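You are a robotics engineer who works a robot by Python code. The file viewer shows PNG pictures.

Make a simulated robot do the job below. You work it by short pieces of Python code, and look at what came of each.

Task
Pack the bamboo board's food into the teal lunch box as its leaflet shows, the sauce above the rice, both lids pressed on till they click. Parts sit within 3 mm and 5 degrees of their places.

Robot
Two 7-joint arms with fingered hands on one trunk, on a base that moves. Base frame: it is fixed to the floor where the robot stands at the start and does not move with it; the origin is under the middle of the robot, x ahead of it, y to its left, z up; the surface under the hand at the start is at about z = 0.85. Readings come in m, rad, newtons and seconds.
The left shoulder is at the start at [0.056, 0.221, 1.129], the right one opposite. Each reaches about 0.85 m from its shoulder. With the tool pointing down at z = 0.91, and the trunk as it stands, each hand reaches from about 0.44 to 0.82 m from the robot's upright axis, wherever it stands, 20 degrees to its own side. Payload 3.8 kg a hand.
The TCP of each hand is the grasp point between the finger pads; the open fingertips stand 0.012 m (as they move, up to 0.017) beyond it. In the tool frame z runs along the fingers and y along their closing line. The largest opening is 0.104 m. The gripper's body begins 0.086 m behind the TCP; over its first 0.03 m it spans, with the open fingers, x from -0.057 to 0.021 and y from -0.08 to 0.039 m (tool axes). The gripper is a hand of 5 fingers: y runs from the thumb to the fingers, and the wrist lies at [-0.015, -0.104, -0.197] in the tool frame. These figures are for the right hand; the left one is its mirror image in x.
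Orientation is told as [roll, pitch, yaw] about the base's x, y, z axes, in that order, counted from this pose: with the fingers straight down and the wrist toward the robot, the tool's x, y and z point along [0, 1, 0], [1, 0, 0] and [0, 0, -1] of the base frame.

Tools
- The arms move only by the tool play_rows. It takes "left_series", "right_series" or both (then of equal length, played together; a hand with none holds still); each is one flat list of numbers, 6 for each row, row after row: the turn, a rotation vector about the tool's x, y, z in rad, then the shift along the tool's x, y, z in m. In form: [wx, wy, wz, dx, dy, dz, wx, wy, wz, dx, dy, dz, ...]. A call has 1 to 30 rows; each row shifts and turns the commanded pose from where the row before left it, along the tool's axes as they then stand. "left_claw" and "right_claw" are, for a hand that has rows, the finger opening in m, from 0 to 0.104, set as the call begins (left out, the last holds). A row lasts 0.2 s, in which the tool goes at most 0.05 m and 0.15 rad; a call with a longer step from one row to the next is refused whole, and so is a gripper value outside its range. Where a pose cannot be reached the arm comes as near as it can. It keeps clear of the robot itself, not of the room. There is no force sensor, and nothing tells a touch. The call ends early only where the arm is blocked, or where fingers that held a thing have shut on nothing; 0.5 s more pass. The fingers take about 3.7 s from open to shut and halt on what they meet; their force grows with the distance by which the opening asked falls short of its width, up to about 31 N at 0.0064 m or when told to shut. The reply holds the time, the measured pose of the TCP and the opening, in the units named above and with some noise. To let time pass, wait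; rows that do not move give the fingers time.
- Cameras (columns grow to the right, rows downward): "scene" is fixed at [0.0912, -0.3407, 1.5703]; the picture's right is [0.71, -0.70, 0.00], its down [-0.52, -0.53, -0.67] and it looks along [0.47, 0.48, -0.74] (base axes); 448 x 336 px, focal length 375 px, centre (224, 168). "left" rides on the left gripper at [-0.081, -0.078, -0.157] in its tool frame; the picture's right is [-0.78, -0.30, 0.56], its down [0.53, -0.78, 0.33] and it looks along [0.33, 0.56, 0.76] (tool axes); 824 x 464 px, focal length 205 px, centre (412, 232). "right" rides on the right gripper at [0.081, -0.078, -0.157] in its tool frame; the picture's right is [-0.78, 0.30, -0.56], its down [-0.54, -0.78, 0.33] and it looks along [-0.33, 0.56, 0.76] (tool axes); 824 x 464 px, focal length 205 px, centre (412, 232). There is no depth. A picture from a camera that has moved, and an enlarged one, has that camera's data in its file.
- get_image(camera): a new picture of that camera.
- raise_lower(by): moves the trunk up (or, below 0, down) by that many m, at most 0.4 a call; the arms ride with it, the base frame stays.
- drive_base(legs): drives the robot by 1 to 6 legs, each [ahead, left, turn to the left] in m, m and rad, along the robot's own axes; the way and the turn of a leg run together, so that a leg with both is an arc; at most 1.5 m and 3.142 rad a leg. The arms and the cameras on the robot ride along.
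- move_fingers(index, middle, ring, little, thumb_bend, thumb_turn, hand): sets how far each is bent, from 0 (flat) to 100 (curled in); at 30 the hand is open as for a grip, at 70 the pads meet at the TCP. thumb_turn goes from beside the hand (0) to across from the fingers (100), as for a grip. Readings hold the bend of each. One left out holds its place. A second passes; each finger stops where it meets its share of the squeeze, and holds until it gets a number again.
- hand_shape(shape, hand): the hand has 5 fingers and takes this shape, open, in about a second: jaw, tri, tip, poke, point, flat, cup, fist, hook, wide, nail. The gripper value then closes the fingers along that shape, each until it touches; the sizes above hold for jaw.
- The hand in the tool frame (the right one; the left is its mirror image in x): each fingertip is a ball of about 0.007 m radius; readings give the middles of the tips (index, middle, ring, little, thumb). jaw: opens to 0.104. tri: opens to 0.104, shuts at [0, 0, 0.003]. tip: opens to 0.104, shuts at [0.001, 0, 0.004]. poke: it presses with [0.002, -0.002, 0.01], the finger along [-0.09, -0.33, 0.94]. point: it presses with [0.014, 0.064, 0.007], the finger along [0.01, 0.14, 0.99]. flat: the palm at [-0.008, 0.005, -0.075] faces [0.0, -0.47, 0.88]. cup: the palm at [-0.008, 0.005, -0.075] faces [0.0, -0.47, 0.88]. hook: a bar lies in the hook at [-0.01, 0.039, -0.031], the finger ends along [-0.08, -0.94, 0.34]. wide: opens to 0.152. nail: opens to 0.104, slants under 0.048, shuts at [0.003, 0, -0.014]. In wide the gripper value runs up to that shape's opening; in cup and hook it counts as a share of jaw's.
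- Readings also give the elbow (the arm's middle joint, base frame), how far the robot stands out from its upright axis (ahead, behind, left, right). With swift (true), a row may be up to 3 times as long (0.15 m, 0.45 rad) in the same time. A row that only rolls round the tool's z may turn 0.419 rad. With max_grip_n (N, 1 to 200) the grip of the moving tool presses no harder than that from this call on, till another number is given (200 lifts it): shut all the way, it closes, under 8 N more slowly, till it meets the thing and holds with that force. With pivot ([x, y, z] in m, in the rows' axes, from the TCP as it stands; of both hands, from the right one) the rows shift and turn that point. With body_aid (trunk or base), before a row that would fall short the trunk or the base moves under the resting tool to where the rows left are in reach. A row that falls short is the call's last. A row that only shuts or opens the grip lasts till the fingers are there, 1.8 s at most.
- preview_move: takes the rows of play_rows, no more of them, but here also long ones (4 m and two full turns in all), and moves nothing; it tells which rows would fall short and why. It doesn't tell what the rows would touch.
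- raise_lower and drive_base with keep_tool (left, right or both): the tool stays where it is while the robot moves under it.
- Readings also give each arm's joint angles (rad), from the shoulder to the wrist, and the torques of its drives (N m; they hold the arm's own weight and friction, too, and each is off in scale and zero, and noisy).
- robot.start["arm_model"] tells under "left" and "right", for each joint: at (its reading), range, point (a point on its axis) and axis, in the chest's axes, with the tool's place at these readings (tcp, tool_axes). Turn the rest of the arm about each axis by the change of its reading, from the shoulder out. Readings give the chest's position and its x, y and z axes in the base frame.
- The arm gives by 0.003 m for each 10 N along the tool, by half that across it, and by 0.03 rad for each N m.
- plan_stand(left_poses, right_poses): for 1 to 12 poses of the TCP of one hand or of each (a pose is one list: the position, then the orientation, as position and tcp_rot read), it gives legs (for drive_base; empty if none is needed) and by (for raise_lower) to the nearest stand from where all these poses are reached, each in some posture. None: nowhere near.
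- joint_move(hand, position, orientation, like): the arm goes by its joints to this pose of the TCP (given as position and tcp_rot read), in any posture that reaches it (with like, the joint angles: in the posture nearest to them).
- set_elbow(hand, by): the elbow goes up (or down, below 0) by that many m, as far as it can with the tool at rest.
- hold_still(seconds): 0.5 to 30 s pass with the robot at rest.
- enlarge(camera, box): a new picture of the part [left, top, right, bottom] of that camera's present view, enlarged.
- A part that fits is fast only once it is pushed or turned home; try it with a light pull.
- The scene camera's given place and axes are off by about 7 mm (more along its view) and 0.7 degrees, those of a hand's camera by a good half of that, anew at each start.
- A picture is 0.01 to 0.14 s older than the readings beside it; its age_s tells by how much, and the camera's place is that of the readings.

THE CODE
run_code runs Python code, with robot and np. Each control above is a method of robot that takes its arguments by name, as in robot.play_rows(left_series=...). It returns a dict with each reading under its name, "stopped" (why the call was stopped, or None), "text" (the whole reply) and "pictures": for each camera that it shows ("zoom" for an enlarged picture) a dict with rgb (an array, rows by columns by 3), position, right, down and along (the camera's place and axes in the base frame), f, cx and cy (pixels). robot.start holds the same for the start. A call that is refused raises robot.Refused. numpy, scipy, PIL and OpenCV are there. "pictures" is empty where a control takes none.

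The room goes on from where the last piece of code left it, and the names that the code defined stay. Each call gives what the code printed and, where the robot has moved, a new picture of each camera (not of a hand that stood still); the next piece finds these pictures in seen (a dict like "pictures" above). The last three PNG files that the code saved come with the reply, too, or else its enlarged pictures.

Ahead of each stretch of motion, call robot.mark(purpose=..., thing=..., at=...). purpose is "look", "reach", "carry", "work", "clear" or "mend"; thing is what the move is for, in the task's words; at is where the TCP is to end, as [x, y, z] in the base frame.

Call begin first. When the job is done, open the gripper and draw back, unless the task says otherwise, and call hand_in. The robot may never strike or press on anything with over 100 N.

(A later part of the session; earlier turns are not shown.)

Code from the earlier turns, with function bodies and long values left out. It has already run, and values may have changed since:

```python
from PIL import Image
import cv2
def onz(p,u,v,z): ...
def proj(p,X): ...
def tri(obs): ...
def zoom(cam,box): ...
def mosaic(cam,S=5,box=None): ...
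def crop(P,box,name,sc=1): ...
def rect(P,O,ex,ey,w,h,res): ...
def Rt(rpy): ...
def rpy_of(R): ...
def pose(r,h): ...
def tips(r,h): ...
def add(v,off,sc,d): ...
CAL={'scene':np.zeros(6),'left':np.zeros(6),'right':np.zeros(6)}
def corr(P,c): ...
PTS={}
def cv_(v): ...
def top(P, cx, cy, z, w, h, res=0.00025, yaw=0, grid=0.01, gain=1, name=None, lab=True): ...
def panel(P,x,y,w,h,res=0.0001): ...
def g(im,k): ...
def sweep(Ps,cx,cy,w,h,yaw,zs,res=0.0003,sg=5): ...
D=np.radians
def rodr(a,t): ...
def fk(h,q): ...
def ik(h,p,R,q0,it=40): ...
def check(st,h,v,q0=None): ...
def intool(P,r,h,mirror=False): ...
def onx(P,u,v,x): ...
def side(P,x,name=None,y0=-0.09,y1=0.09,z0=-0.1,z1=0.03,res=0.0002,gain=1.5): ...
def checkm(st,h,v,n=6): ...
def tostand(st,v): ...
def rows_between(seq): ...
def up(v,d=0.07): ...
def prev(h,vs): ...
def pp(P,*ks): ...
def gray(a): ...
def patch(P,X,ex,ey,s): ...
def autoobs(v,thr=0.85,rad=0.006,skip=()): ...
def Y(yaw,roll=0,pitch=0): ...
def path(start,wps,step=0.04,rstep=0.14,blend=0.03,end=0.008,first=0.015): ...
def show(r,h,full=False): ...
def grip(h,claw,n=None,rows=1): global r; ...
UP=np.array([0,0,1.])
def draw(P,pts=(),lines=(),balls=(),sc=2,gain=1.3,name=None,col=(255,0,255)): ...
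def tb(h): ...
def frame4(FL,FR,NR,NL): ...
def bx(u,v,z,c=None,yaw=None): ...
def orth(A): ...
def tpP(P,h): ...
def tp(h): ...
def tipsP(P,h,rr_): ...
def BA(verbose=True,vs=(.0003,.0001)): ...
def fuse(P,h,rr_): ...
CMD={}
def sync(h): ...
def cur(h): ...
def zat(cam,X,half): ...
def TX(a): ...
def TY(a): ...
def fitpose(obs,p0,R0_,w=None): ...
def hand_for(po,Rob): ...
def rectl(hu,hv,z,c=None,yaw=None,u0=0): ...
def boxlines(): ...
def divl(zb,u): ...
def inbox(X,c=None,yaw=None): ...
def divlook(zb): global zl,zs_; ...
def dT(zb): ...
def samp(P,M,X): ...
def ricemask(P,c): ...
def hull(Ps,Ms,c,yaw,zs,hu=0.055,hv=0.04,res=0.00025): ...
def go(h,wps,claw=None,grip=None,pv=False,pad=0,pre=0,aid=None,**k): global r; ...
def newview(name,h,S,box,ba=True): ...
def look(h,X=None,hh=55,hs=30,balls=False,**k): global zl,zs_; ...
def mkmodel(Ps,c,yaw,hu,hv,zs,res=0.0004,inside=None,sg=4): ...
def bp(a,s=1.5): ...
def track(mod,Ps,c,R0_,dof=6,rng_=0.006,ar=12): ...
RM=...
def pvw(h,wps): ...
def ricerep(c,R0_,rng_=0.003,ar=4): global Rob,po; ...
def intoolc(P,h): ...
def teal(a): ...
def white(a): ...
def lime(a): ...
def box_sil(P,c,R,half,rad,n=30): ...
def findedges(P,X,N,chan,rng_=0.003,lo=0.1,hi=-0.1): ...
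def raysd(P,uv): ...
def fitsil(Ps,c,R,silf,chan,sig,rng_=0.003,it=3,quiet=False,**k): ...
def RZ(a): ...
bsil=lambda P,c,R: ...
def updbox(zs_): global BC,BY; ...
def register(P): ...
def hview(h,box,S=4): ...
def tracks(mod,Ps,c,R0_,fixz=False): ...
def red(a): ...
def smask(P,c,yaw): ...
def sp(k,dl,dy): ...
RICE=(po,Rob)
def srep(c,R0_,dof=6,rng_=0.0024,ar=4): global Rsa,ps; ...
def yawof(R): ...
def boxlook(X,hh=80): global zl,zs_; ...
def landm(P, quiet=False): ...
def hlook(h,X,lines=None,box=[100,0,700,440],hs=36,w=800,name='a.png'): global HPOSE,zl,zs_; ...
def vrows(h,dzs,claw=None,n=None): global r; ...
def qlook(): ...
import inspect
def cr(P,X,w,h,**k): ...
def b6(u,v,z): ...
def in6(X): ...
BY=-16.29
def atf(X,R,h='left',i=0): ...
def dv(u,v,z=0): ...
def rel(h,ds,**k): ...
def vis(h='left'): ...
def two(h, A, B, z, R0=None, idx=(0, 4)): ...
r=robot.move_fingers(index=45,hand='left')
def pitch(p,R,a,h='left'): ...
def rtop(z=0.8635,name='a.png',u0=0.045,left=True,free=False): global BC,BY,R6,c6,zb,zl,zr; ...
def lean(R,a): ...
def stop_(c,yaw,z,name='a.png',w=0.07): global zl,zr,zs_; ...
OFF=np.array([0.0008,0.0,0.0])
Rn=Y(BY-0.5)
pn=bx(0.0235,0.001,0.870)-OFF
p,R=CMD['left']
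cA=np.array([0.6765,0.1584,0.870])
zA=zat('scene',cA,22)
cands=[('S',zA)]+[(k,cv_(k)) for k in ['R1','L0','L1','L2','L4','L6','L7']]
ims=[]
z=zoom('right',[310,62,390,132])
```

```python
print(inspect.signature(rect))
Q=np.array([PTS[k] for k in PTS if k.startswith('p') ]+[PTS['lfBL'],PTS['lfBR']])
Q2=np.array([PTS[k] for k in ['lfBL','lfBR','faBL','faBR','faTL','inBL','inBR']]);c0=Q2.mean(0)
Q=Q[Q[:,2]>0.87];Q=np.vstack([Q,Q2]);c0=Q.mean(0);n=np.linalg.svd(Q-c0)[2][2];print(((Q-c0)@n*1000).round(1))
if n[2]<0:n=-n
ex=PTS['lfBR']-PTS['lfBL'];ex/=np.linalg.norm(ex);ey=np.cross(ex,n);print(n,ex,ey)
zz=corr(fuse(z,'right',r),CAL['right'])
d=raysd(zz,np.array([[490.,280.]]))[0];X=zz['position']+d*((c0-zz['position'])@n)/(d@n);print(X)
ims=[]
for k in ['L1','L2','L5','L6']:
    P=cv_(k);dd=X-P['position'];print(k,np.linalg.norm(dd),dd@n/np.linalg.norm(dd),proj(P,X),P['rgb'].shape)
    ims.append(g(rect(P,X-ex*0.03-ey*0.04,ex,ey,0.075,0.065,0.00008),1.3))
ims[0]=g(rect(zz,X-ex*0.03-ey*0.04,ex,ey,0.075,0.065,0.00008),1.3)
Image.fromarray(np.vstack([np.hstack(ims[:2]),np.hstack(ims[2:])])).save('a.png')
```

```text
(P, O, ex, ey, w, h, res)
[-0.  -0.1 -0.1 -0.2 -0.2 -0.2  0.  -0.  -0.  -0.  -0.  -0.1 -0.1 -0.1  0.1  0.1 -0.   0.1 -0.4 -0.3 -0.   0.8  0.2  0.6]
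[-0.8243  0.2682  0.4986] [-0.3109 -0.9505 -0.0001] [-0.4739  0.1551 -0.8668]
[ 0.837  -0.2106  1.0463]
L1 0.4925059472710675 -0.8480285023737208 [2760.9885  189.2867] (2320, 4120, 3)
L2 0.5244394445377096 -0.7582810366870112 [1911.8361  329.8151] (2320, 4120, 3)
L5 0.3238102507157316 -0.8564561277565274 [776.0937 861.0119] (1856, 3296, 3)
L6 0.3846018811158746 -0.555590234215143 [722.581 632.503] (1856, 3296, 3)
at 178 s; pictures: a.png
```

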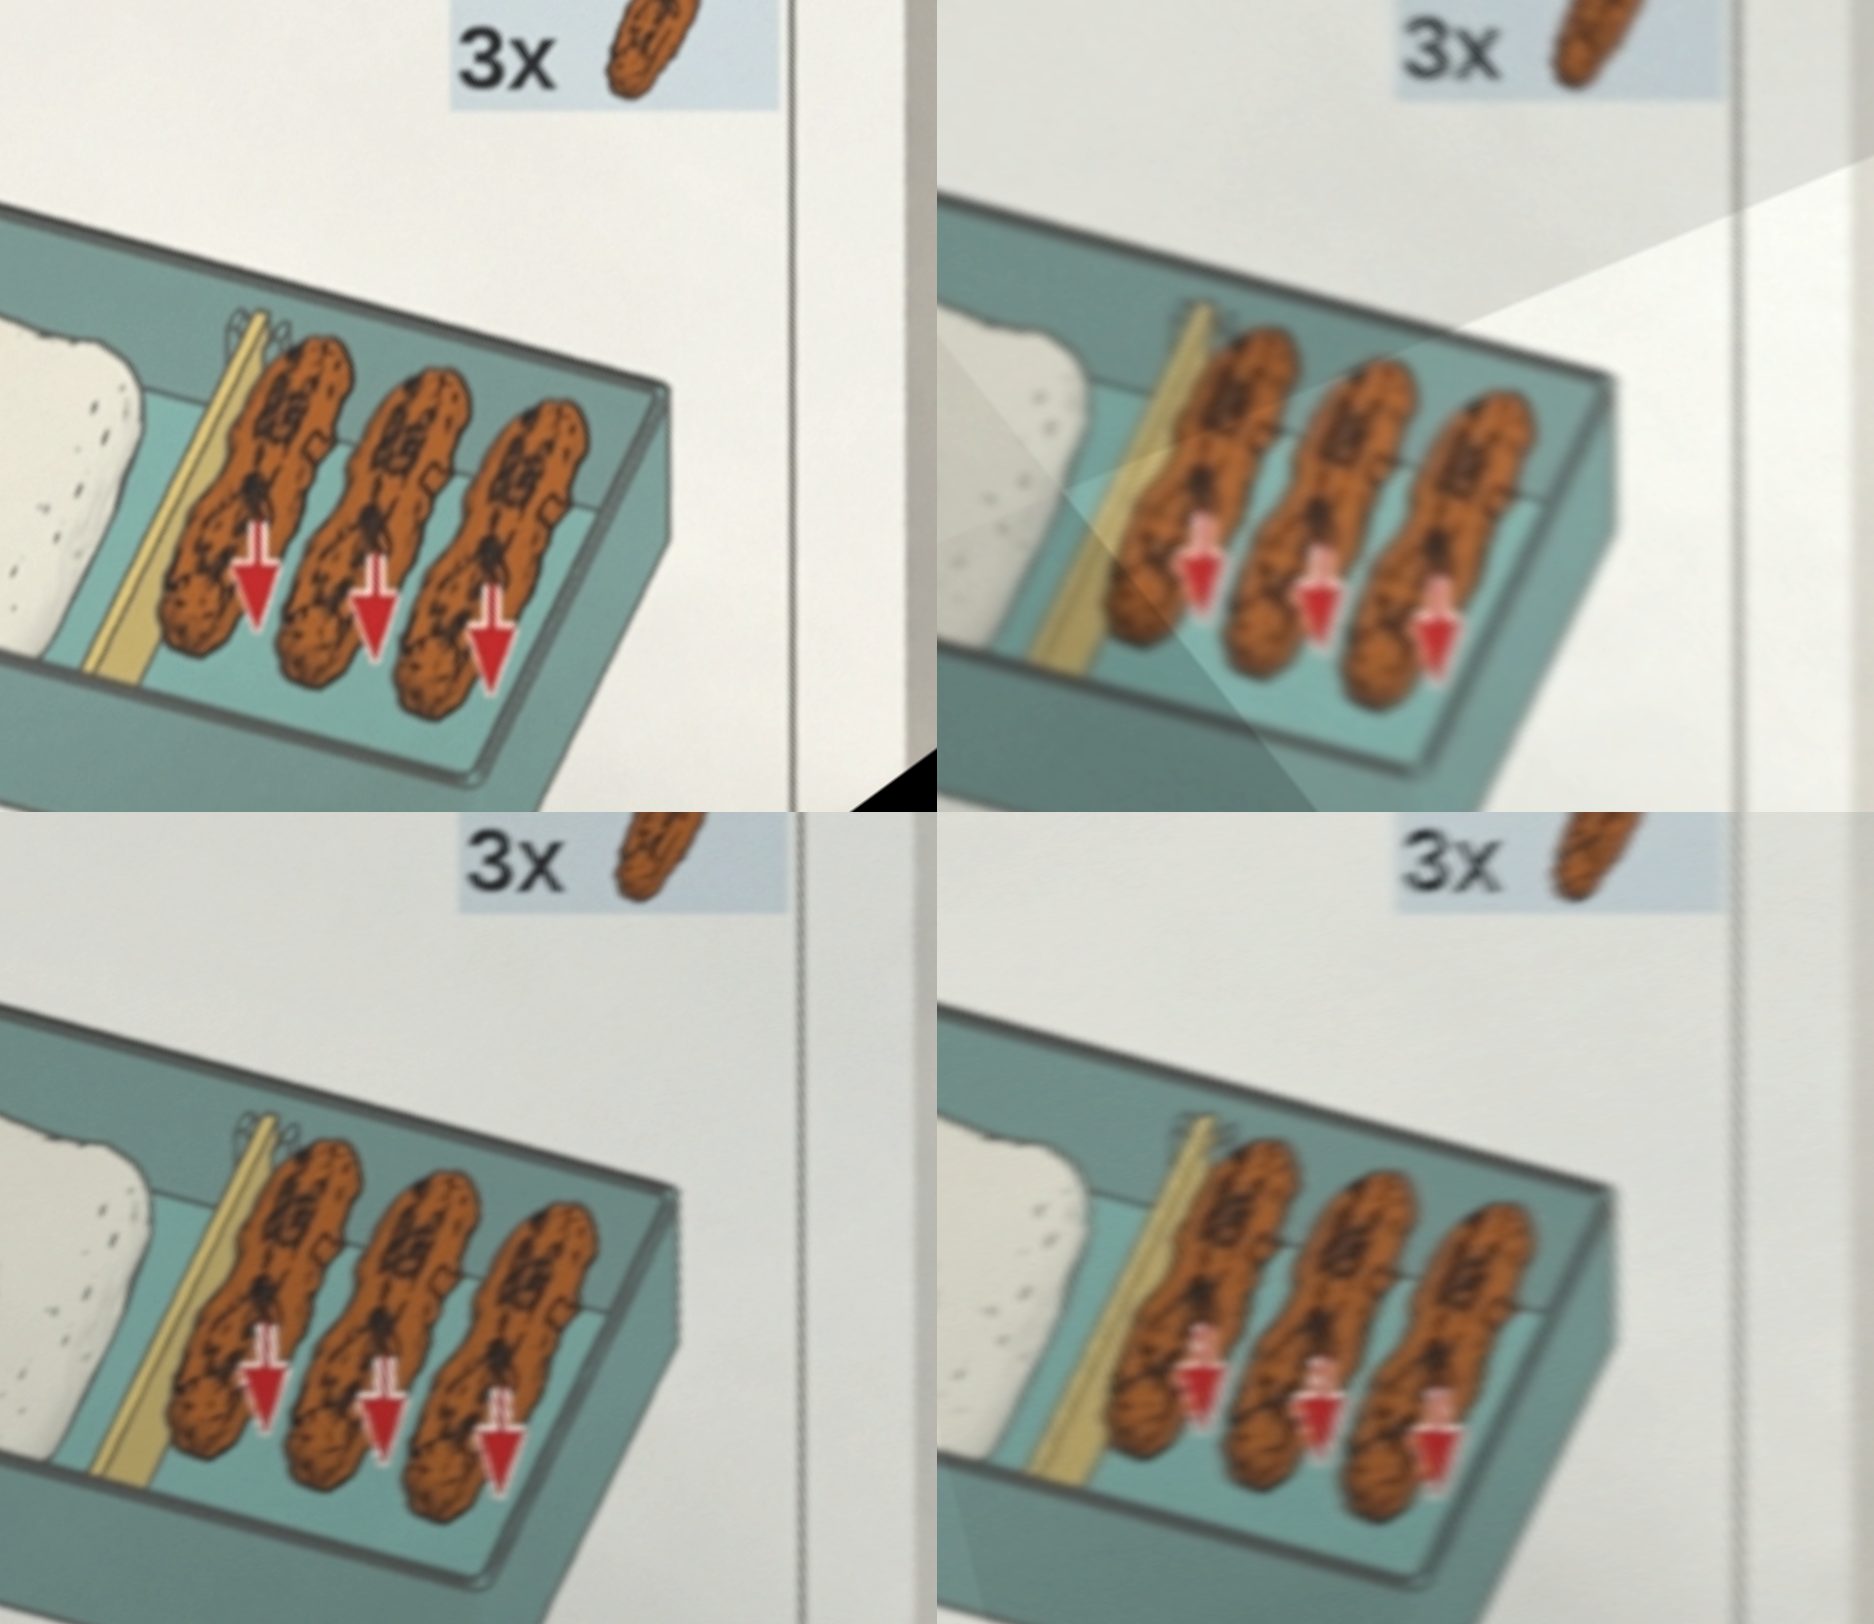

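```python
p,R=CMD['left'];pA=np.array([0.6765,0.1584,0.875])
print([j['range'] for j in robot.start['arm_model']['left']['joints']] if 'joints' in robot.start['arm_model']['left'] else robot.start['arm_model']['left'])
def pvf(h,wps): print(robot.preview_move(**{h+'_series':rows_between([CMD[h]]+[(np.array(a,float),b) for a,b in wps])})['text'])
pvf('left',[(p+UP*0.05,R),(pA+UP*0.06,Y(85.2)),(pA,Y(85.2))])
pvf('right',[(pA+UP*0.06,Y(85.2)),(pA,Y(85.2)),(pA+UP*0.06,Y(85.2)),(bx(0.019,0,0.93),Y(BY)),(bx(0.019,0,0.877),Y(BY))])
pvf('left',[(p+UP*0.05,R),(pA+UP*0.06,Y(-94.8)),(pA,Y(-94.8)),(pA+UP*0.06,Y(-94.8)),(bx(0.019,0,0.93),Y(BY-180)),(bx(0.019,0,0.877),Y(BY-180))])
```

```text
{'at': [1.45735, 0.66776, -0.4653, 1.68023, 0.88191, -1.96716, 0.47019], 'range': [[-1.15192, 2.96706], [-0.40143, 2.56563], [-2.56563, 2.56563], [0.03491, 2.51327], [-2.86234, 2.86234], [-2.00713, 2.00713], [-3.00197, 3.00197]], 'point': [[0.0396, 0.1521, 0.0002], [0.0396, 0.2211, 0.0002], [0.108, 0.2753, -0.0075], [0.2786, 0.3915, -0.0003], [0.3331, 0.3647, 0.0902], [0.3977, 0.2715, 0.2823], [0.4374, 0.2715, 0.2443]], 'axis': [[0.0, -1.0, 0.0], [0.1128, 0.0, 0.9936], [-0.7802, -0.6193, 0.0886], [0.4992, -0.7017, -0.5083], [-0.2895, 0.4179, -0.8611], [-0.3131, -0.8915, -0.3274], [-0.7226, -0.0001, 0.6912]], 'slides': [False, False, False, False, False, False, False], 'tcp': [0.5326, 0.2565, 0.1044], 'tool_axes': [[-0.0001, 1.0, -0.0001], [0.9869, 0.0001, 0.1611], [0.1611, 0.0, -0.9869]]}
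every row is in reach
left fingertips at the last pose, as now bent (base frame): [[0.679, 0.191, 0.871], [0.667, 0.156, 0.922], [0.651, 0.154, 0.93], [0.64, 0.154, 0.936], [0.674, 0.126, 0.872]]
right hand would fall short: row 1, 2, 3, 4, 5 (row 1: joint 7 at its end (1 is at the shoulder); short by 0.237 m and 0.942 rad; the last pose is in reach with the trunk moved by 0.15 m; with body_aid the robot looks for a place from which the rows are in reach)
right fingertips at the last pose, as now bent (base frame): [[0.558, 0.042, 0.874], [0.555, 0.025, 0.873], [0.551, 0.009, 0.877], [0.545, -0.005, 0.896], [0.443, 0.064, 0.875]]
every row is in reach
left fingertips at the last pose, as now bent (base frame): [[0.469, 0.057, 0.873], [0.502, 0.04, 0.924], [0.501, 0.023, 0.932], [0.5, 0.012, 0.938], [0.532, 0.041, 0.874]]
at 178 s; pictures: scene
```

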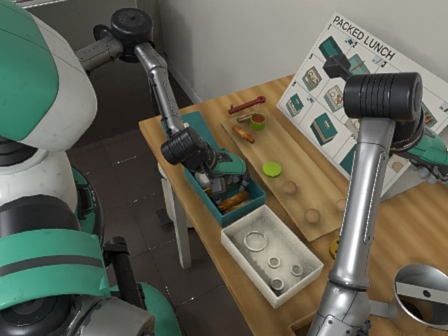

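```python
def ikw(h,p,R,q0):
    c=np.array(r['chest position']);A=np.array(r['chest axes']).T
    q,e,mg,el=ik(h,A.T@(p-c),A.T@R,q0);return q,e,mg,c+A@el
def sim(h,wps,every=3):
    q=np.array(r[h+'_joint angles']);seq=path(CMD[h],wps)
    for i,(p_,R_) in enumerate(seq):
        q,e,mg,el=ikw(h,p_,R_,q)
        if i%every==0 or i==len(seq)-1: print(i,p_.round(3),q.round(2),round(e,4),round(mg,2),el.round(3))
sim('left',[(p+UP*0.05,R),(pA+UP*0.06,Y(85.2)),(pA,Y(85.2))])
```

```text
0 [0.498 0.037 0.87 ] [ 1.85  0.61 -1.88  2.27  0.86 -1.51  1.91] 0.0 0.24 [0.52  0.372 1.15 ]
3 [0.51  0.045 0.92 ] [ 2.05  0.62 -1.89  2.28  1.06 -1.51  1.93] 0.0 0.24 [0.511 0.379 1.199]
6 [0.549 0.071 0.924] [ 2.24  0.53 -2.08  2.15  1.29 -1.52  2.22] 0.0 0.37 [0.497 0.36  1.247]
9 [0.591 0.1   0.928] [ 2.27  0.49 -2.15  1.97  1.46 -1.6   2.4 ] 0.0 0.41 [0.494 0.351 1.254]
12 [0.633 0.129 0.931] [ 2.25  0.46 -2.21  1.73  1.63 -1.68  2.54] 0.0 0.32 [0.497 0.342 1.25 ]
15 [0.666 0.151 0.931] [ 2.21  0.41 -2.26  1.46  1.8  -1.76  2.69] 0.0 0.24 [0.501 0.326 1.239]
18 [0.676 0.158 0.882] [ 2.07  0.43 -2.22  1.41  1.71 -1.73  2.71] 0.0 0.28 [0.513 0.327 1.203]
19 [0.676 0.158 0.875] [ 2.05  0.43 -2.22  1.41  1.7  -1.73  2.71] 0.0 0.28 [0.514 0.326 1.199]
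at 178 s; pictures: none, as the robot has not moved
```

```python
p,R=CMD['left']
robot.mark(purpose='clear',thing='sausage',at=(p+dv(-2,0,42)).tolist())
go('left',[(p+dv(-2.5,0,4),R),(p+dv(-2.5,0,42),R)],step=0.02,first=0.008,end=0.02,blend=0.002)
RA=Y(84.4);pA=cA+RZ(85.2)@[0.0008,-0.0001,0.005]
robot.mark(purpose='reach',thing='sausage',at=pA.tolist())
go('left',[(p+dv(-5,10,65),RZ(8)@R),(pA+[-0.005,-0.003,0.055],RA),(pA+UP*0.018,RA)],claw=0.094,first=0.025,rstep=0.148)
stop_(cA,85.2,0.871)
```

```text
t 178.7 stop None left [0.5004 0.0402 0.9116] [ -0.29   0.11 -13.75] w 0.0507 bend [50.0, 93.0, 95.0, 96.0, 51.0, 100.0]
  q [1.838, 0.66, -1.737, 2.299, 0.941, -1.588, 1.82] tq [12.76, 0.42, 8.6, 1.22, -0.63, -0.46, 0.02] chest [0.108, 0.1456, 1.1362]
  tips [[0.0002, 0.0317, 0.0034], [0.0088, -0.0041, -0.047], [0.0255, -0.007, -0.0545], [0.0364, -0.0079, -0.0615], [0.0003, -0.0332, 0.0026]]
  rows 4 err mm [ 1.5  0.9 -0. ] [-0.16  0.19 -0.07]
t 182.2 stop None left [0.6783 0.1583 0.8921] [-0.17  0.06 84.22] w 0.0954 bend [33.0, 93.0, 95.0, 96.0, 33.0, 98.0]
  q [1.997, 0.492, -2.068, 1.429, 1.592, -1.833, 2.698] tq [16.57, 0.17, 7.63, -0.52, -0.33, -0.78, 0.03] chest [0.1088, 0.1452, 1.1365]
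  tips [[-0.0005, 0.0541, 0.0038], [0.0088, -0.0041, -0.047], [0.0255, -0.007, -0.0545], [0.0364, -0.0079, -0.0615], [0.0002, -0.0549, 0.0039]]
  rows 15 err mm [ 1.5 -1.2 -0.9] [-0.07 -0.12 -0.18]
vis-cmd [ 1.3 -0.9 -0.9]
[ 50.   -2.4 888.6]
[-50.   -0.7 888.7]
at 182 s; pictures: scene, left, a.png
```

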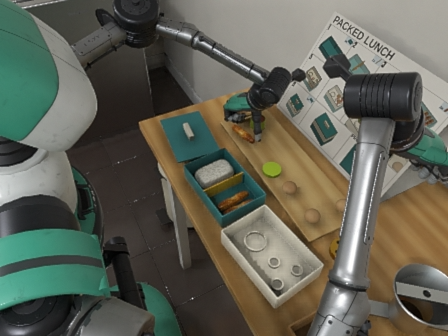

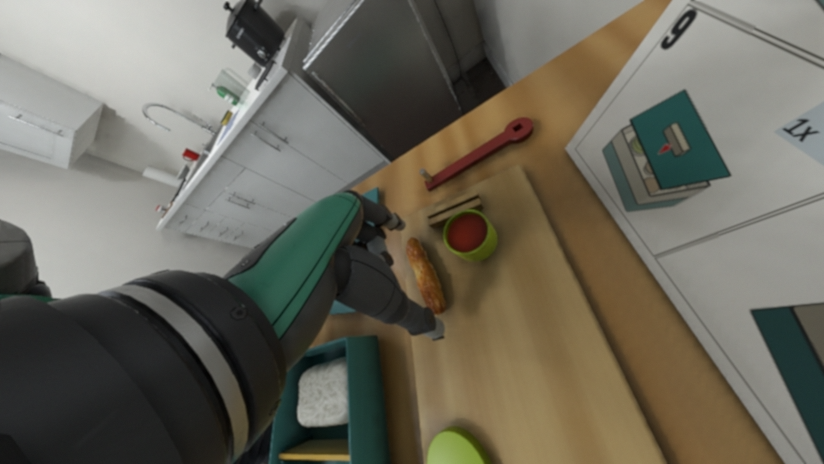

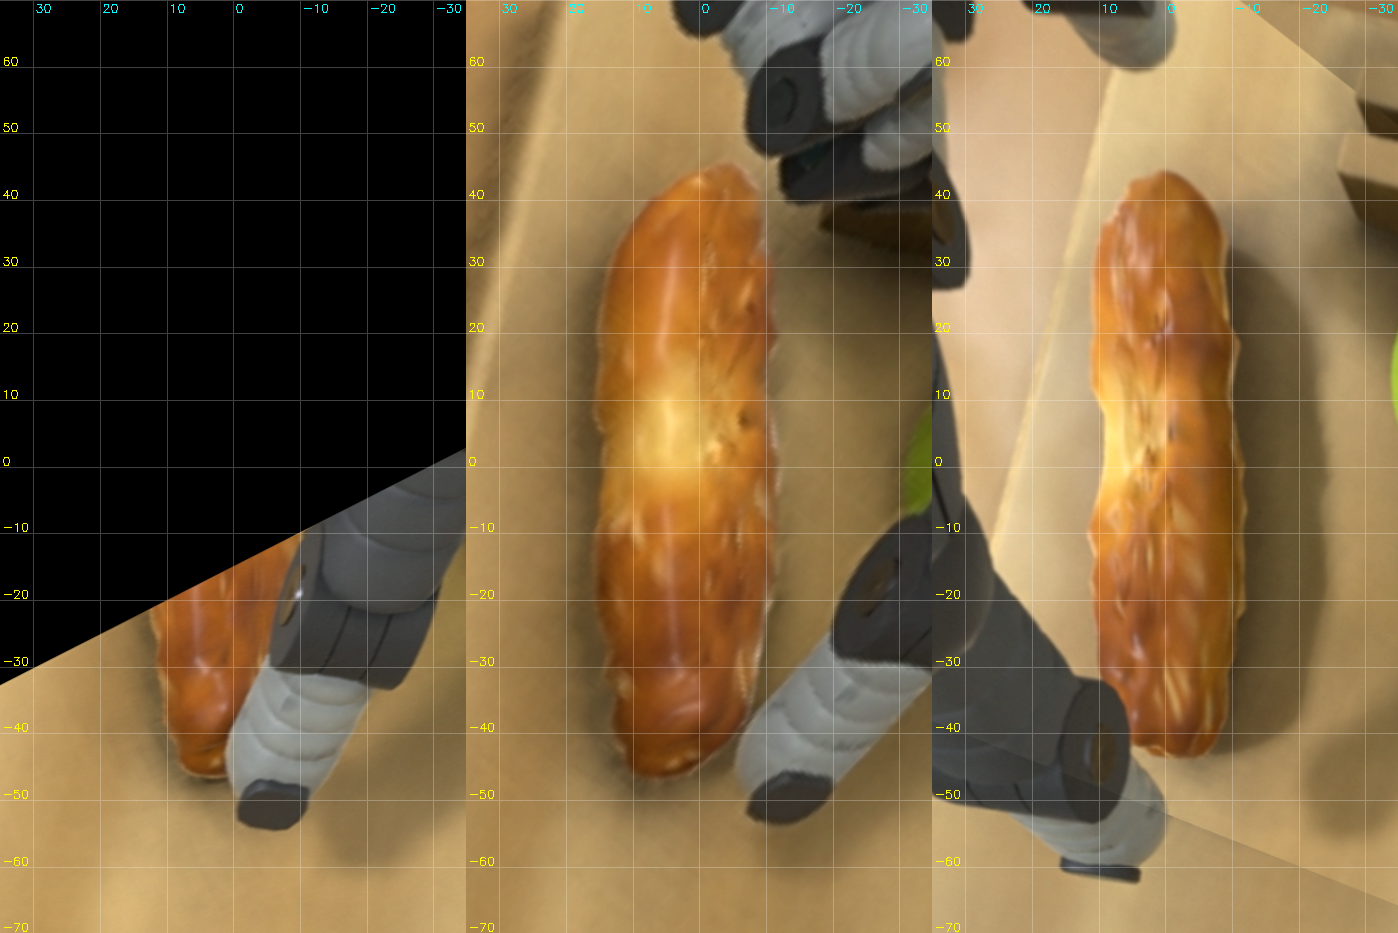

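```python
zL8=landm(hview('left',[100,0,824,464],4));zb=zat('scene',bx(0,0,0.875),42);rtop(left=False,name='b.png')
zs3=zat('scene',bx(-0.045,0,0.88),24)
pr,Rr=track(RM,[zs3],bx(-0.047,0.0024,RICE[0][2] if isinstance(RICE,tuple) else 0.869),RZ(BY-90+1),3,0.0036,4);print(RICE,inbox(pr))
tracks(RM,[zs3,zL8],pr,Rr);
p,R=CMD['left']
go('left',[(p+RZ(85.2)@[0.0007,0.0012,-0.0171],R)],step=0.008,first=0.008,end=0.003)
stop_(cA,85.2,0.871)
```

```text
landmarks 1 [ 0.02 -0.3  -0.15 -0.19 -0.11  0.19]
sil n [64, 50] dx [-0.08 -0.9   0.  ] [-0.    0.    0.12] res mean/med 0.18 0.26
box [0.5044 0.0666 0.8741] [ -0.    -0.   -13.52]
track [ 0.04 -1.04  0.    0.    0.   -0.33] [0.63]
(array([0.5087, 0.1184, 0.8707]), array([[-0.1526,  0.9883, -0.0019],
       [-0.9883, -0.1526, -0.0061],
       [-0.0063,  0.0009,  1.    ]])) [-45.9995   2.6776 870.7347]
scale [0.9918 0.9928] [0.62 0.45] inbox [-46.    3.  870.5] [  0.1  -0.1 -89.3]
t 183.7 stop None left [0.6763 0.1611 0.876 ] [-0.17  0.06 84.22] w 0.0954 bend [33.0, 93.0, 95.0, 96.0, 33.0, 98.0]
  q [1.967, 0.494, -2.075, 1.429, 1.573, -1.81, 2.709] tq [16.14, 0.33, 7.8, -0.19, -0.27, -0.87, 0.06] chest [0.1089, 0.1452, 1.1365]
  tips [[-0.0005, 0.0541, 0.0038], [0.0088, -0.0041, -0.047], [0.0255, -0.007, -0.0545], [0.0364, -0.0079, -0.0615], [0.0002, -0.0549, 0.0039]]
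  rows 4 err mm [ 1.5  0.9 -0.2] [-0.07 -0.12 -0.22]
vis-cmd [ 1.8  0.7 -0.1]
[ 52.3  -1.6 872.3]
[-47.7   0.2 872.4]
at 184 s; pictures: scene, left, b.png, a.png
```

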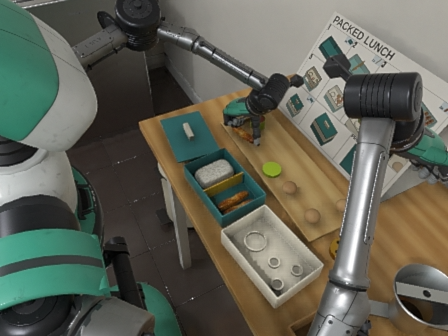

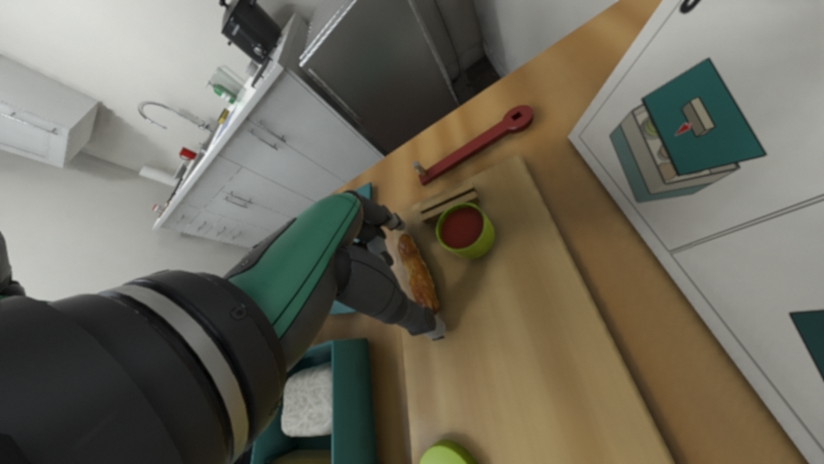

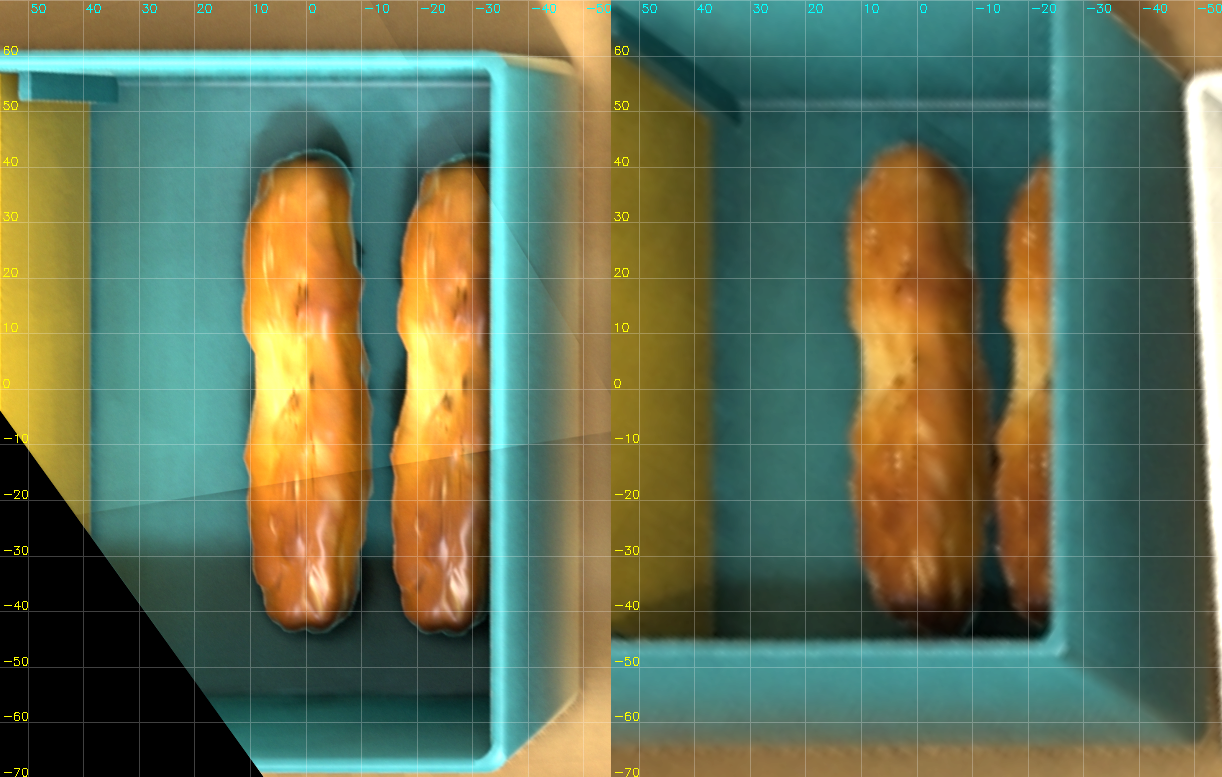

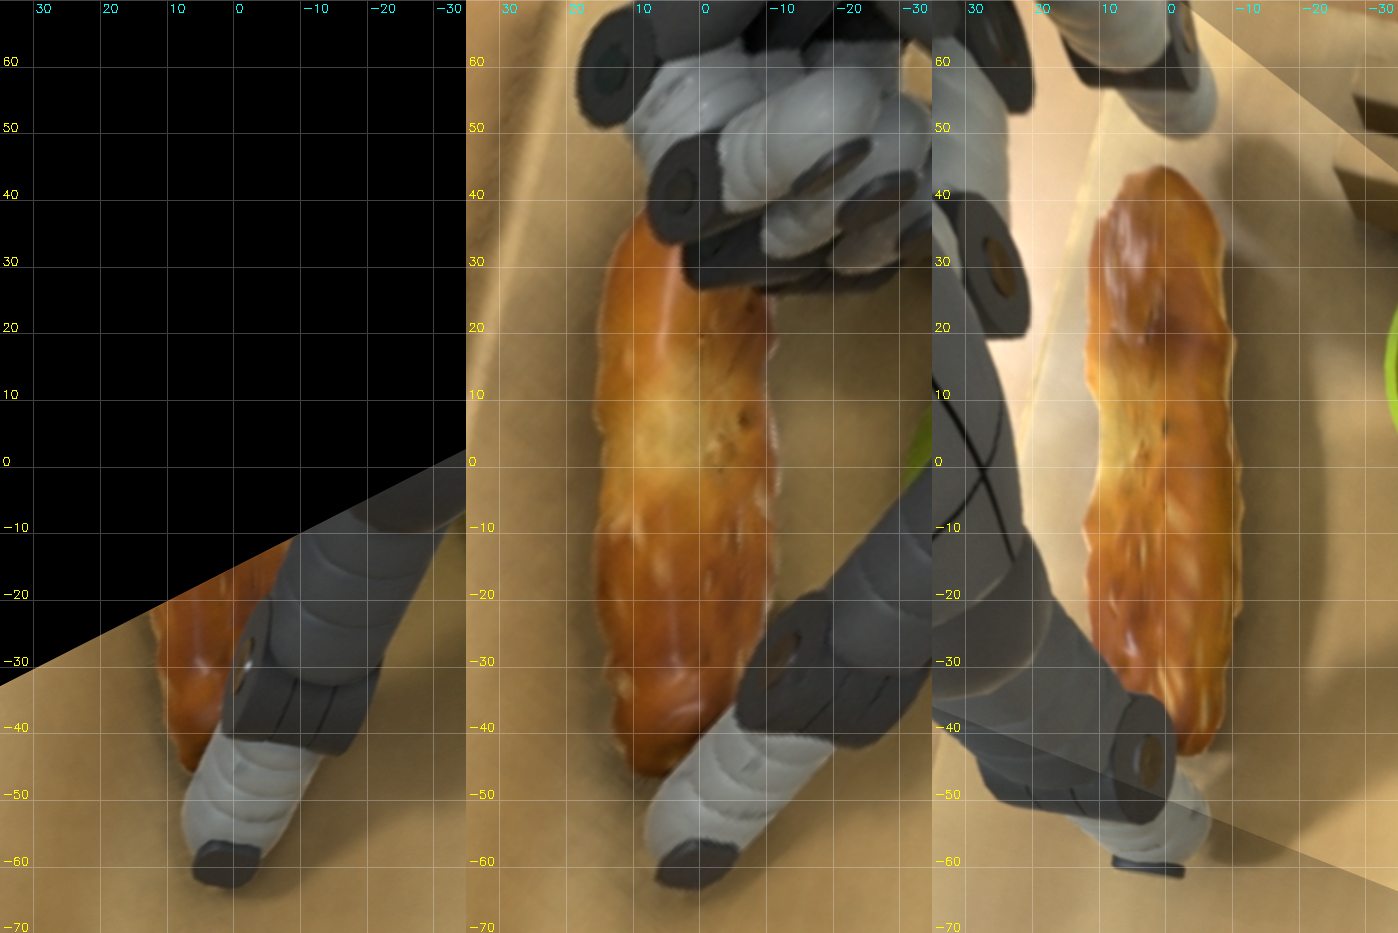

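```python
p,R=CMD['left']
go('left',[(p+RZ(85.2)@[-0.0005,0.0003,-0.0008],RZ(1.0)@R)])
grip('left',0.070,3)
stop_(cA,85.2,0.871,name='b.png')
assert 0.078<r['left_gripper_width']<0.083
p,R=CMD['left'];Rn=Y(BY+0.8);pn=bx(0.0205,0.0012,0.8795)
robot.mark(purpose='carry',thing='sausage',at=pn.tolist())
go('left',[(p+UP*0.05,R),(pn+UP*0.053,Rn),(pn+UP*0.030-OFF,Rn)],step=0.03,first=0.006,end=0.006)
rtop(z=0.905,u0=0.019);vis();
```

```text
t 184.1 stop None left [0.6757 0.161  0.8747] [ 0.    0.06 85.2 ] w 0.0954 bend [33.0, 93.0, 95.0, 96.0, 33.0, 98.0]
  q [1.962, 0.489, -2.072, 1.419, 1.581, -1.815, 2.723] tq [15.66, -0.63, 7.98, -0.61, -0.22, -0.97, 0.02] chest [0.1089, 0.1451, 1.1365]
  tips [[-0.0005, 0.0541, 0.0038], [0.0088, -0.0041, -0.047], [0.0255, -0.007, -0.0545], [0.0364, -0.0079, -0.0615], [0.0002, -0.0549, 0.0039]]
  rows 1 err mm [ 1.2  0.3 -0. ] [-0.06 -0.   -0.12]
t 185.4 stop None left [0.6757 0.1608 0.8745] [-0.06  0.06 85.43] w 0.0825 bend [39.0, 97.0, 98.0, 99.0, 38.0, 99.0]
  q [1.96, 0.489, -2.072, 1.417, 1.583, -1.815, 2.724] tq [15.54, -0.27, 8.01, -0.38, -0.36, -0.91, 0.02] chest [0.1089, 0.1451, 1.1365]
  tips [[0.0, 0.0467, 0.0045], [0.0087, -0.0047, -0.0528], [0.0246, -0.0066, -0.0598], [0.0367, -0.0069, -0.0656], [-0.0002, -0.0482, 0.0027]]
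vis-cmd [ 1.7 -0.1  0. ]
[ 51.   -0.1 871.5]
[-49.   -0.5 871.7]
t 189.6 stop None left [0.5009 0.0448 0.9081] [  0.06   0.   -12.89] w 0.0825 bend [39.0, 97.0, 98.0, 99.0, 38.0, 99.0]
  q [2.175, 0.579, -2.04, 2.307, 1.073, -1.37, 1.972] tq [11.53, 0.07, 7.93, -0.23, -0.61, -0.47, 0.09] chest [0.1087, 0.1453, 1.137]
  tips [[-0.0003, 0.0457, 0.0043], [0.0087, -0.0047, -0.0528], [0.0246, -0.0066, -0.0598], [0.0367, -0.0069, -0.0656], [-0.0002, -0.0482, 0.0027]]
  rows 19 err mm [ 1.5 -1.2 -1.6] [ 0.05  0.04 -0.12]
sil n [36, 50, 61] dx [-0.02  0.12 -0.  ] [-0.   -0.   -0.05] res mean/med 0.1 0.22
box [0.5044 0.0667 0.8741] [ -0.    -0.   -13.58]
vision-cmd [ 1.6 -1.5 -2.1] [array([ 21.6,  48.1, 903. ]), array([ 13.3,  -2.3, 960.2]), array([ 22.7, -45.8, 904.8])]
at 190 s; pictures: scene, left, b.png, a.png
```

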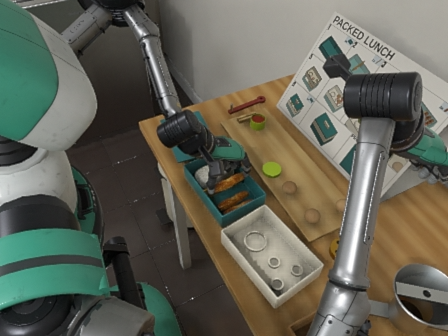

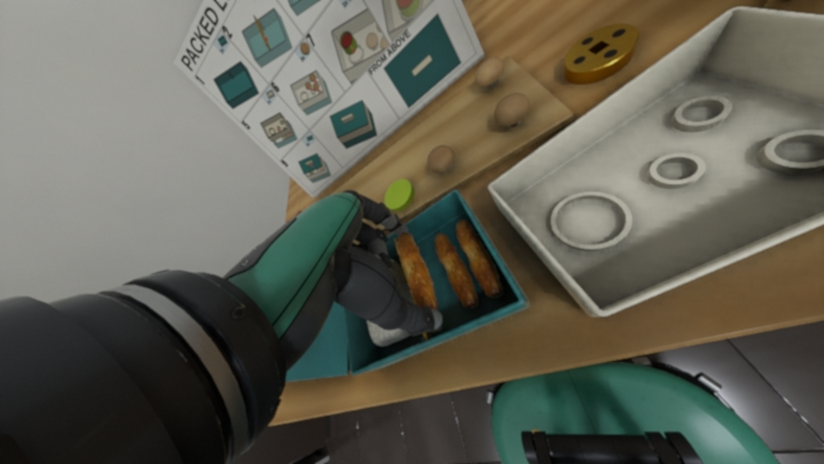

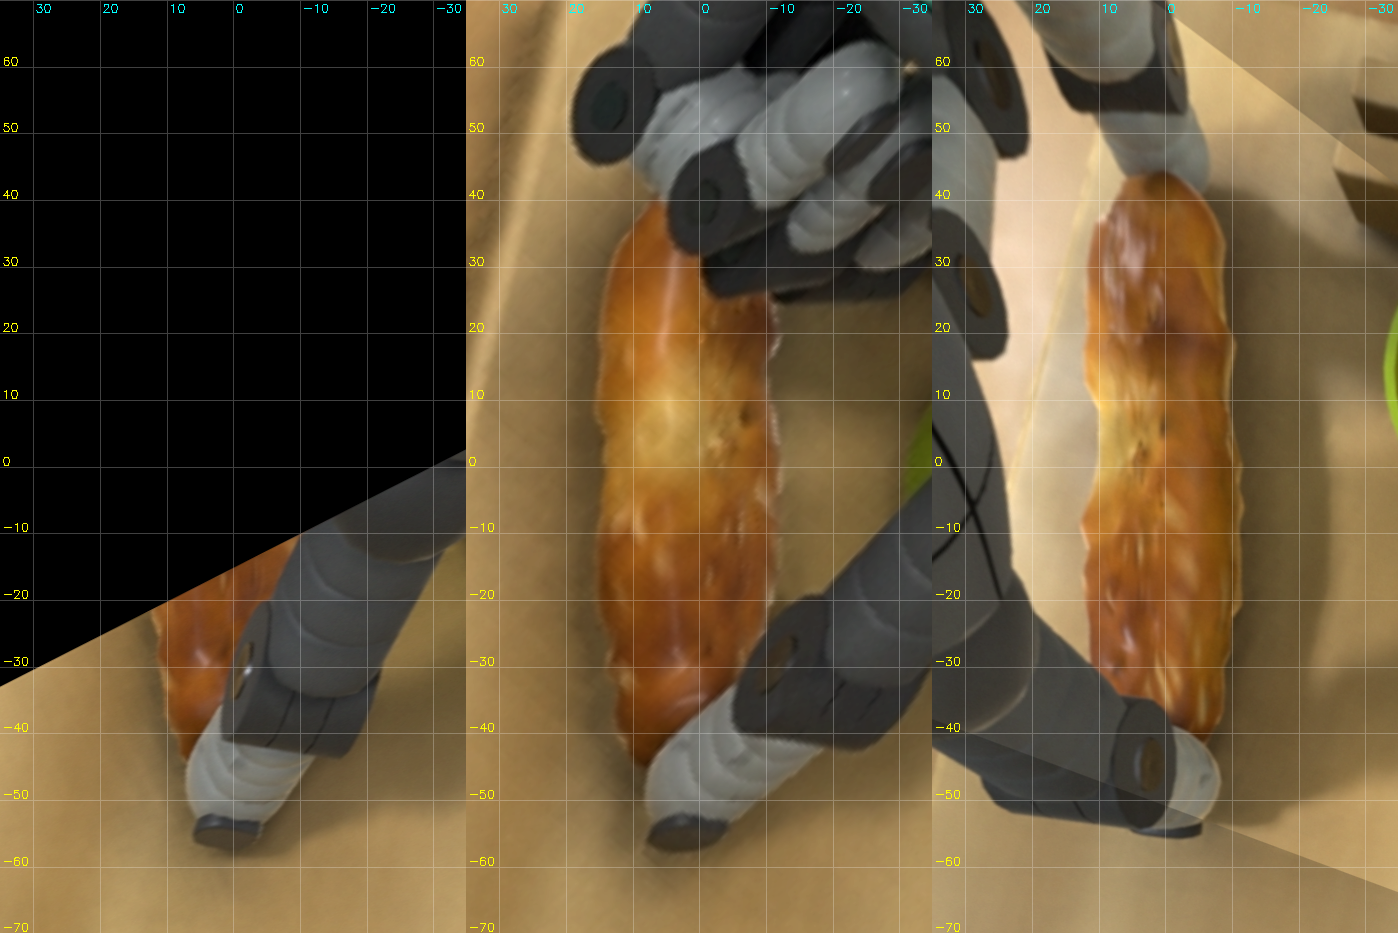

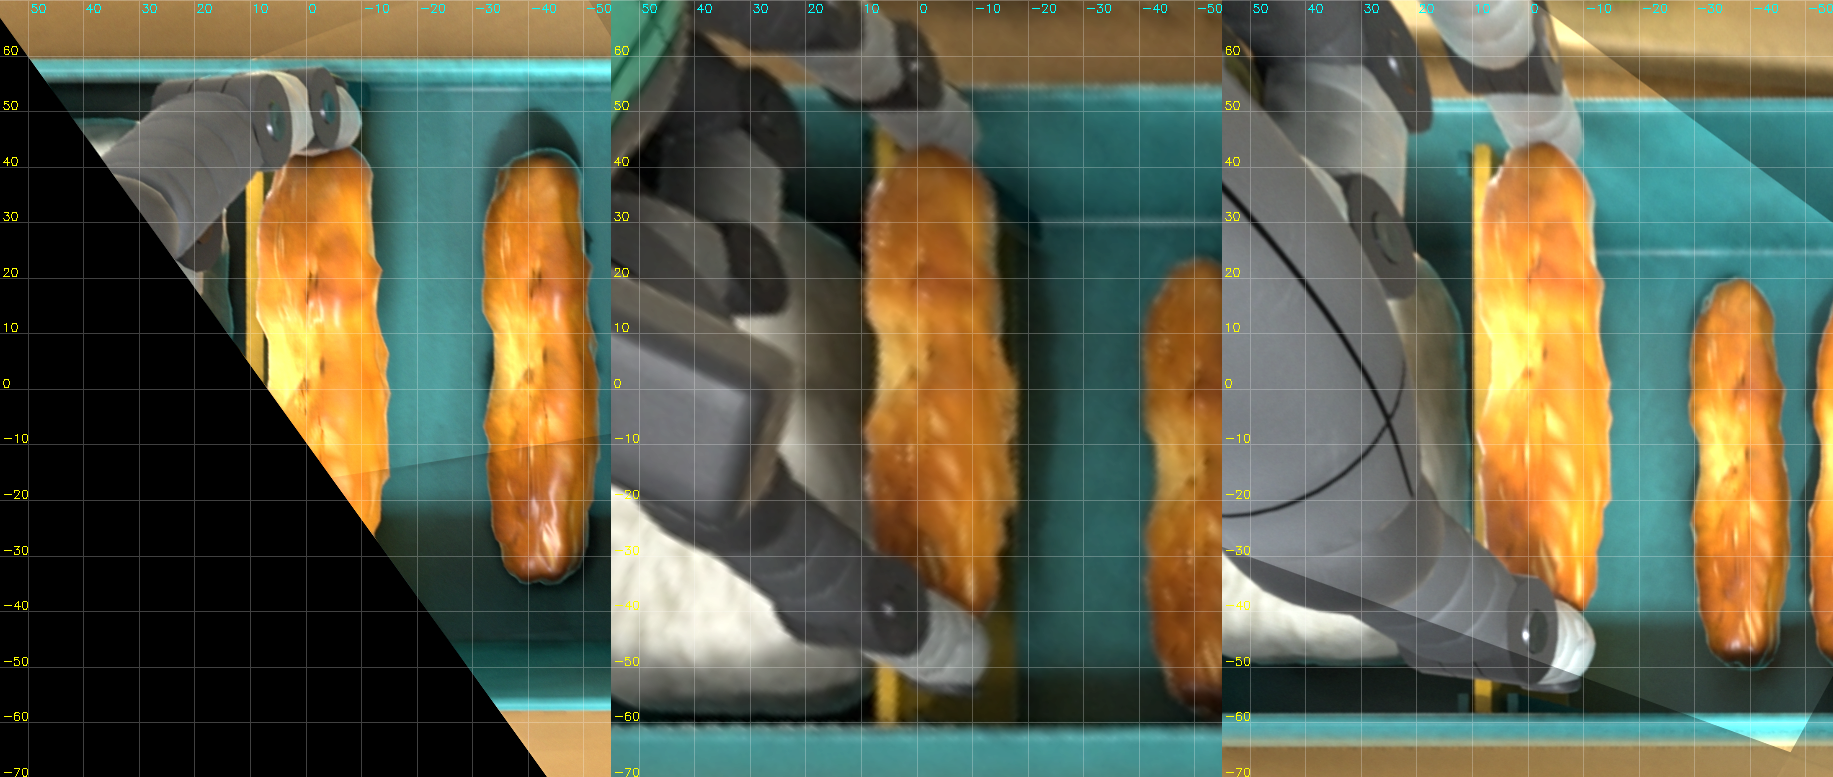

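```python
rel('left',[(-1.2,-0.6,-3),(0,0,-25.5)],step=0.009,blend=0.002,first=0.005,end=0.003)
rtop(z=0.875,u0=0.019);vis();
```

```text
t 192.0 stop None left [0.5013 0.0473 0.8807] [ -0.11   0.17 -12.66] w 0.0772 bend [40.0, 97.0, 99.0, 99.0, 40.0, 99.0]
  q [2.133, 0.56, -2.098, 2.302, 0.993, -1.347, 2.025] tq [12.85, 0.64, 8.34, 0.07, -0.82, -0.72, 0.01] chest [0.1088, 0.146, 1.1366]
  tips [[-0.0003, 0.0457, 0.0043], [0.0096, -0.0033, -0.0541], [0.0246, -0.0058, -0.0607], [0.0367, -0.0069, -0.0656], [0.0009, -0.0481, 0.0028]]
  rows 6 err mm [ 1.2  0.2 -0.2] [-0.02  0.21  0.02]
sil n [26, 50, 63] dx [ 0.2 -0.1  0. ] [-0.   -0.   -0.07] res mean/med 0.07 0.2
box [0.5046 0.0666 0.8741] [ -0.    -0.   -13.64]
vision-cmd [ 1.5  0.2 -0.3] [array([ 18.6,  46.8, 876.2]), array([  9.5,  -2.2, 934.8]), array([ 18.9, -47. , 878. ])]
at 192 s; pictures: scene, left, a.png
```

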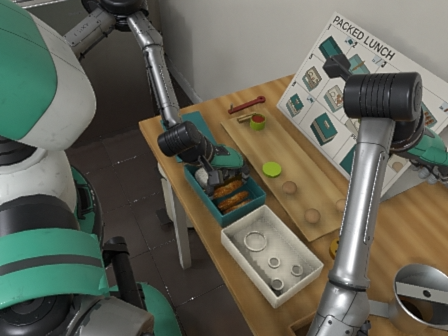

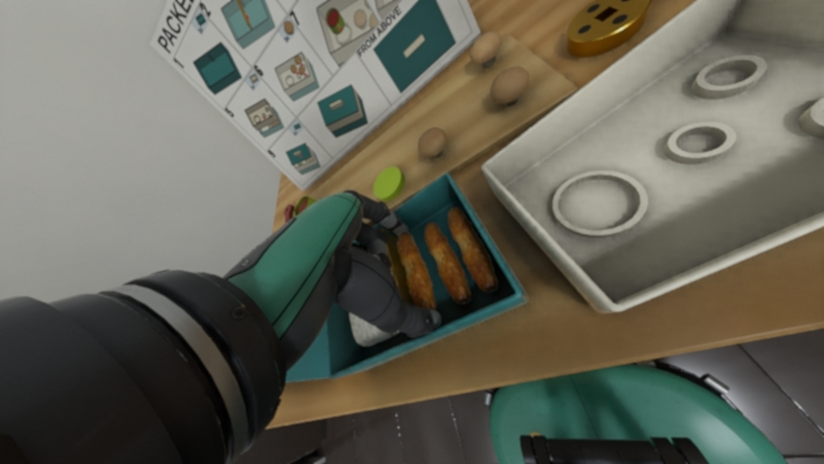

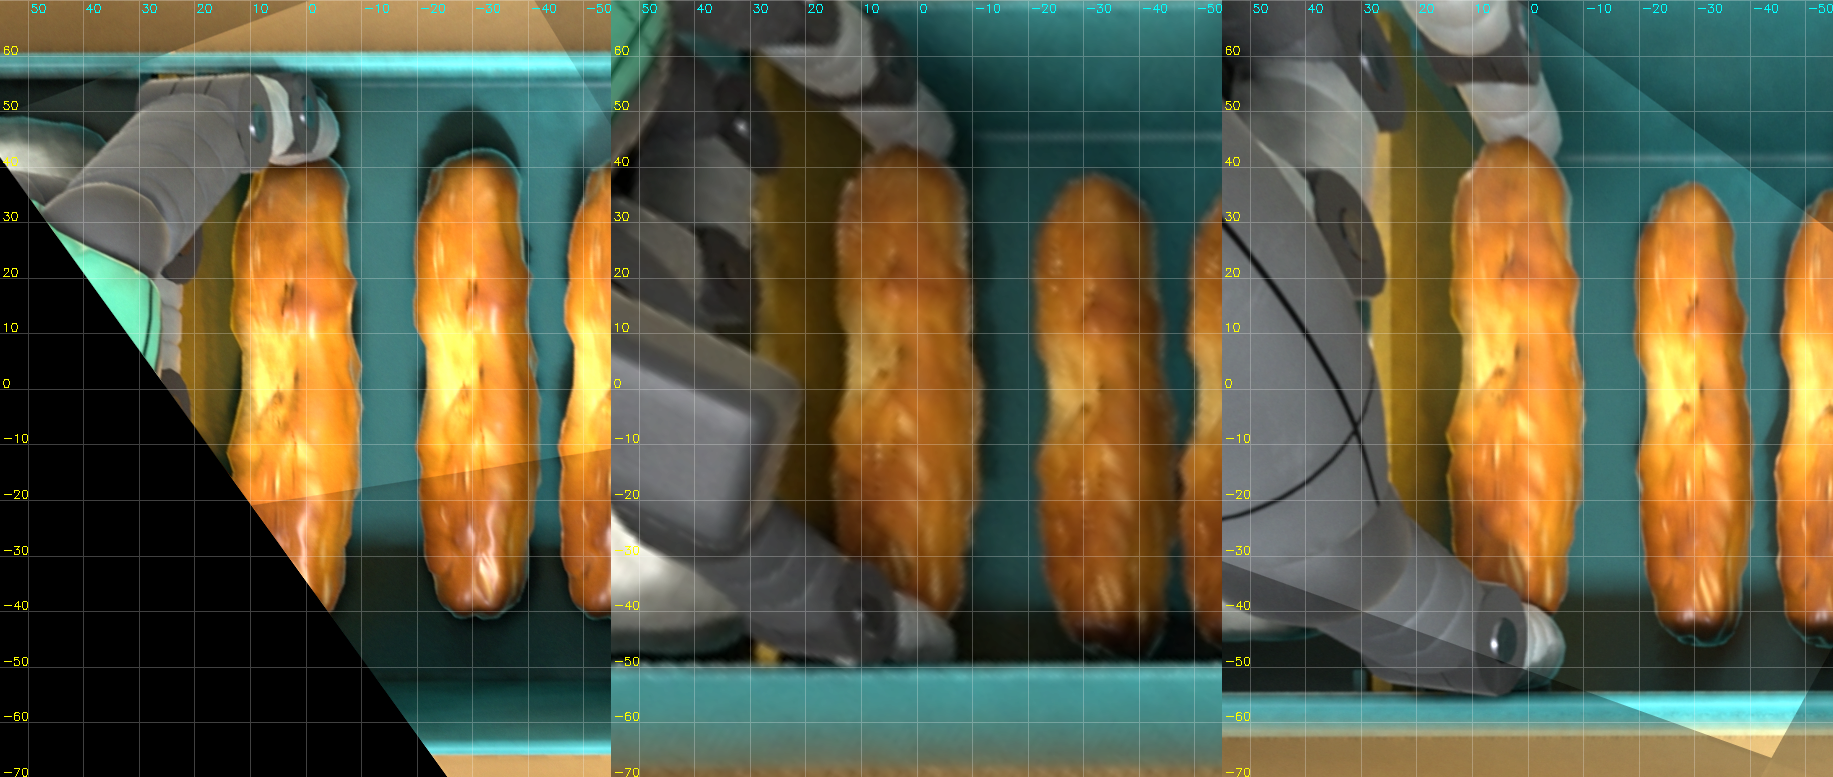

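```python
rel('left',[(2.0,0,-0.8)],step=0.0015,first=0.0015,end=0.0015)
rtop(z=0.8745,u0=0.019);vis();
```

```text
t 192.7 stop None left [0.5001 0.0471 0.8807] [ -0.06   0.29 -12.78] w 0.078 bend [40.0, 97.0, 99.0, 99.0, 39.0, 99.0]
  q [2.129, 0.553, -2.094, 2.299, 0.995, -1.351, 2.026] tq [10.87, 0.07, 8.05, 0.05, -0.61, -0.34, -0.01] chest [0.1089, 0.146, 1.1366]
  tips [[-0.0003, 0.0457, 0.0043], [0.0096, -0.0033, -0.0541], [0.0246, -0.0058, -0.0607], [0.0367, -0.0069, -0.0656], [-0.0001, -0.0482, 0.0028]]
  rows 2 err mm [0.5 0.8 0.9] [-0.07  0.23 -0.03]
sil n [29, 52, 55] dx [0.46 0.3  0.  ] [-0.   -0.   -0.01] res mean/med 0.02 0.22
box [0.5051 0.0669 0.8741] [ -0.    -0.   -13.65]
vision-cmd [1.3 0.6 1. ] [array([ 20.7,  46.1, 876.8]), array([ 11.5,  -2.9, 935.3]), array([ 21.9, -47.8, 878.6])]
at 193 s; pictures: scene, a.png
```

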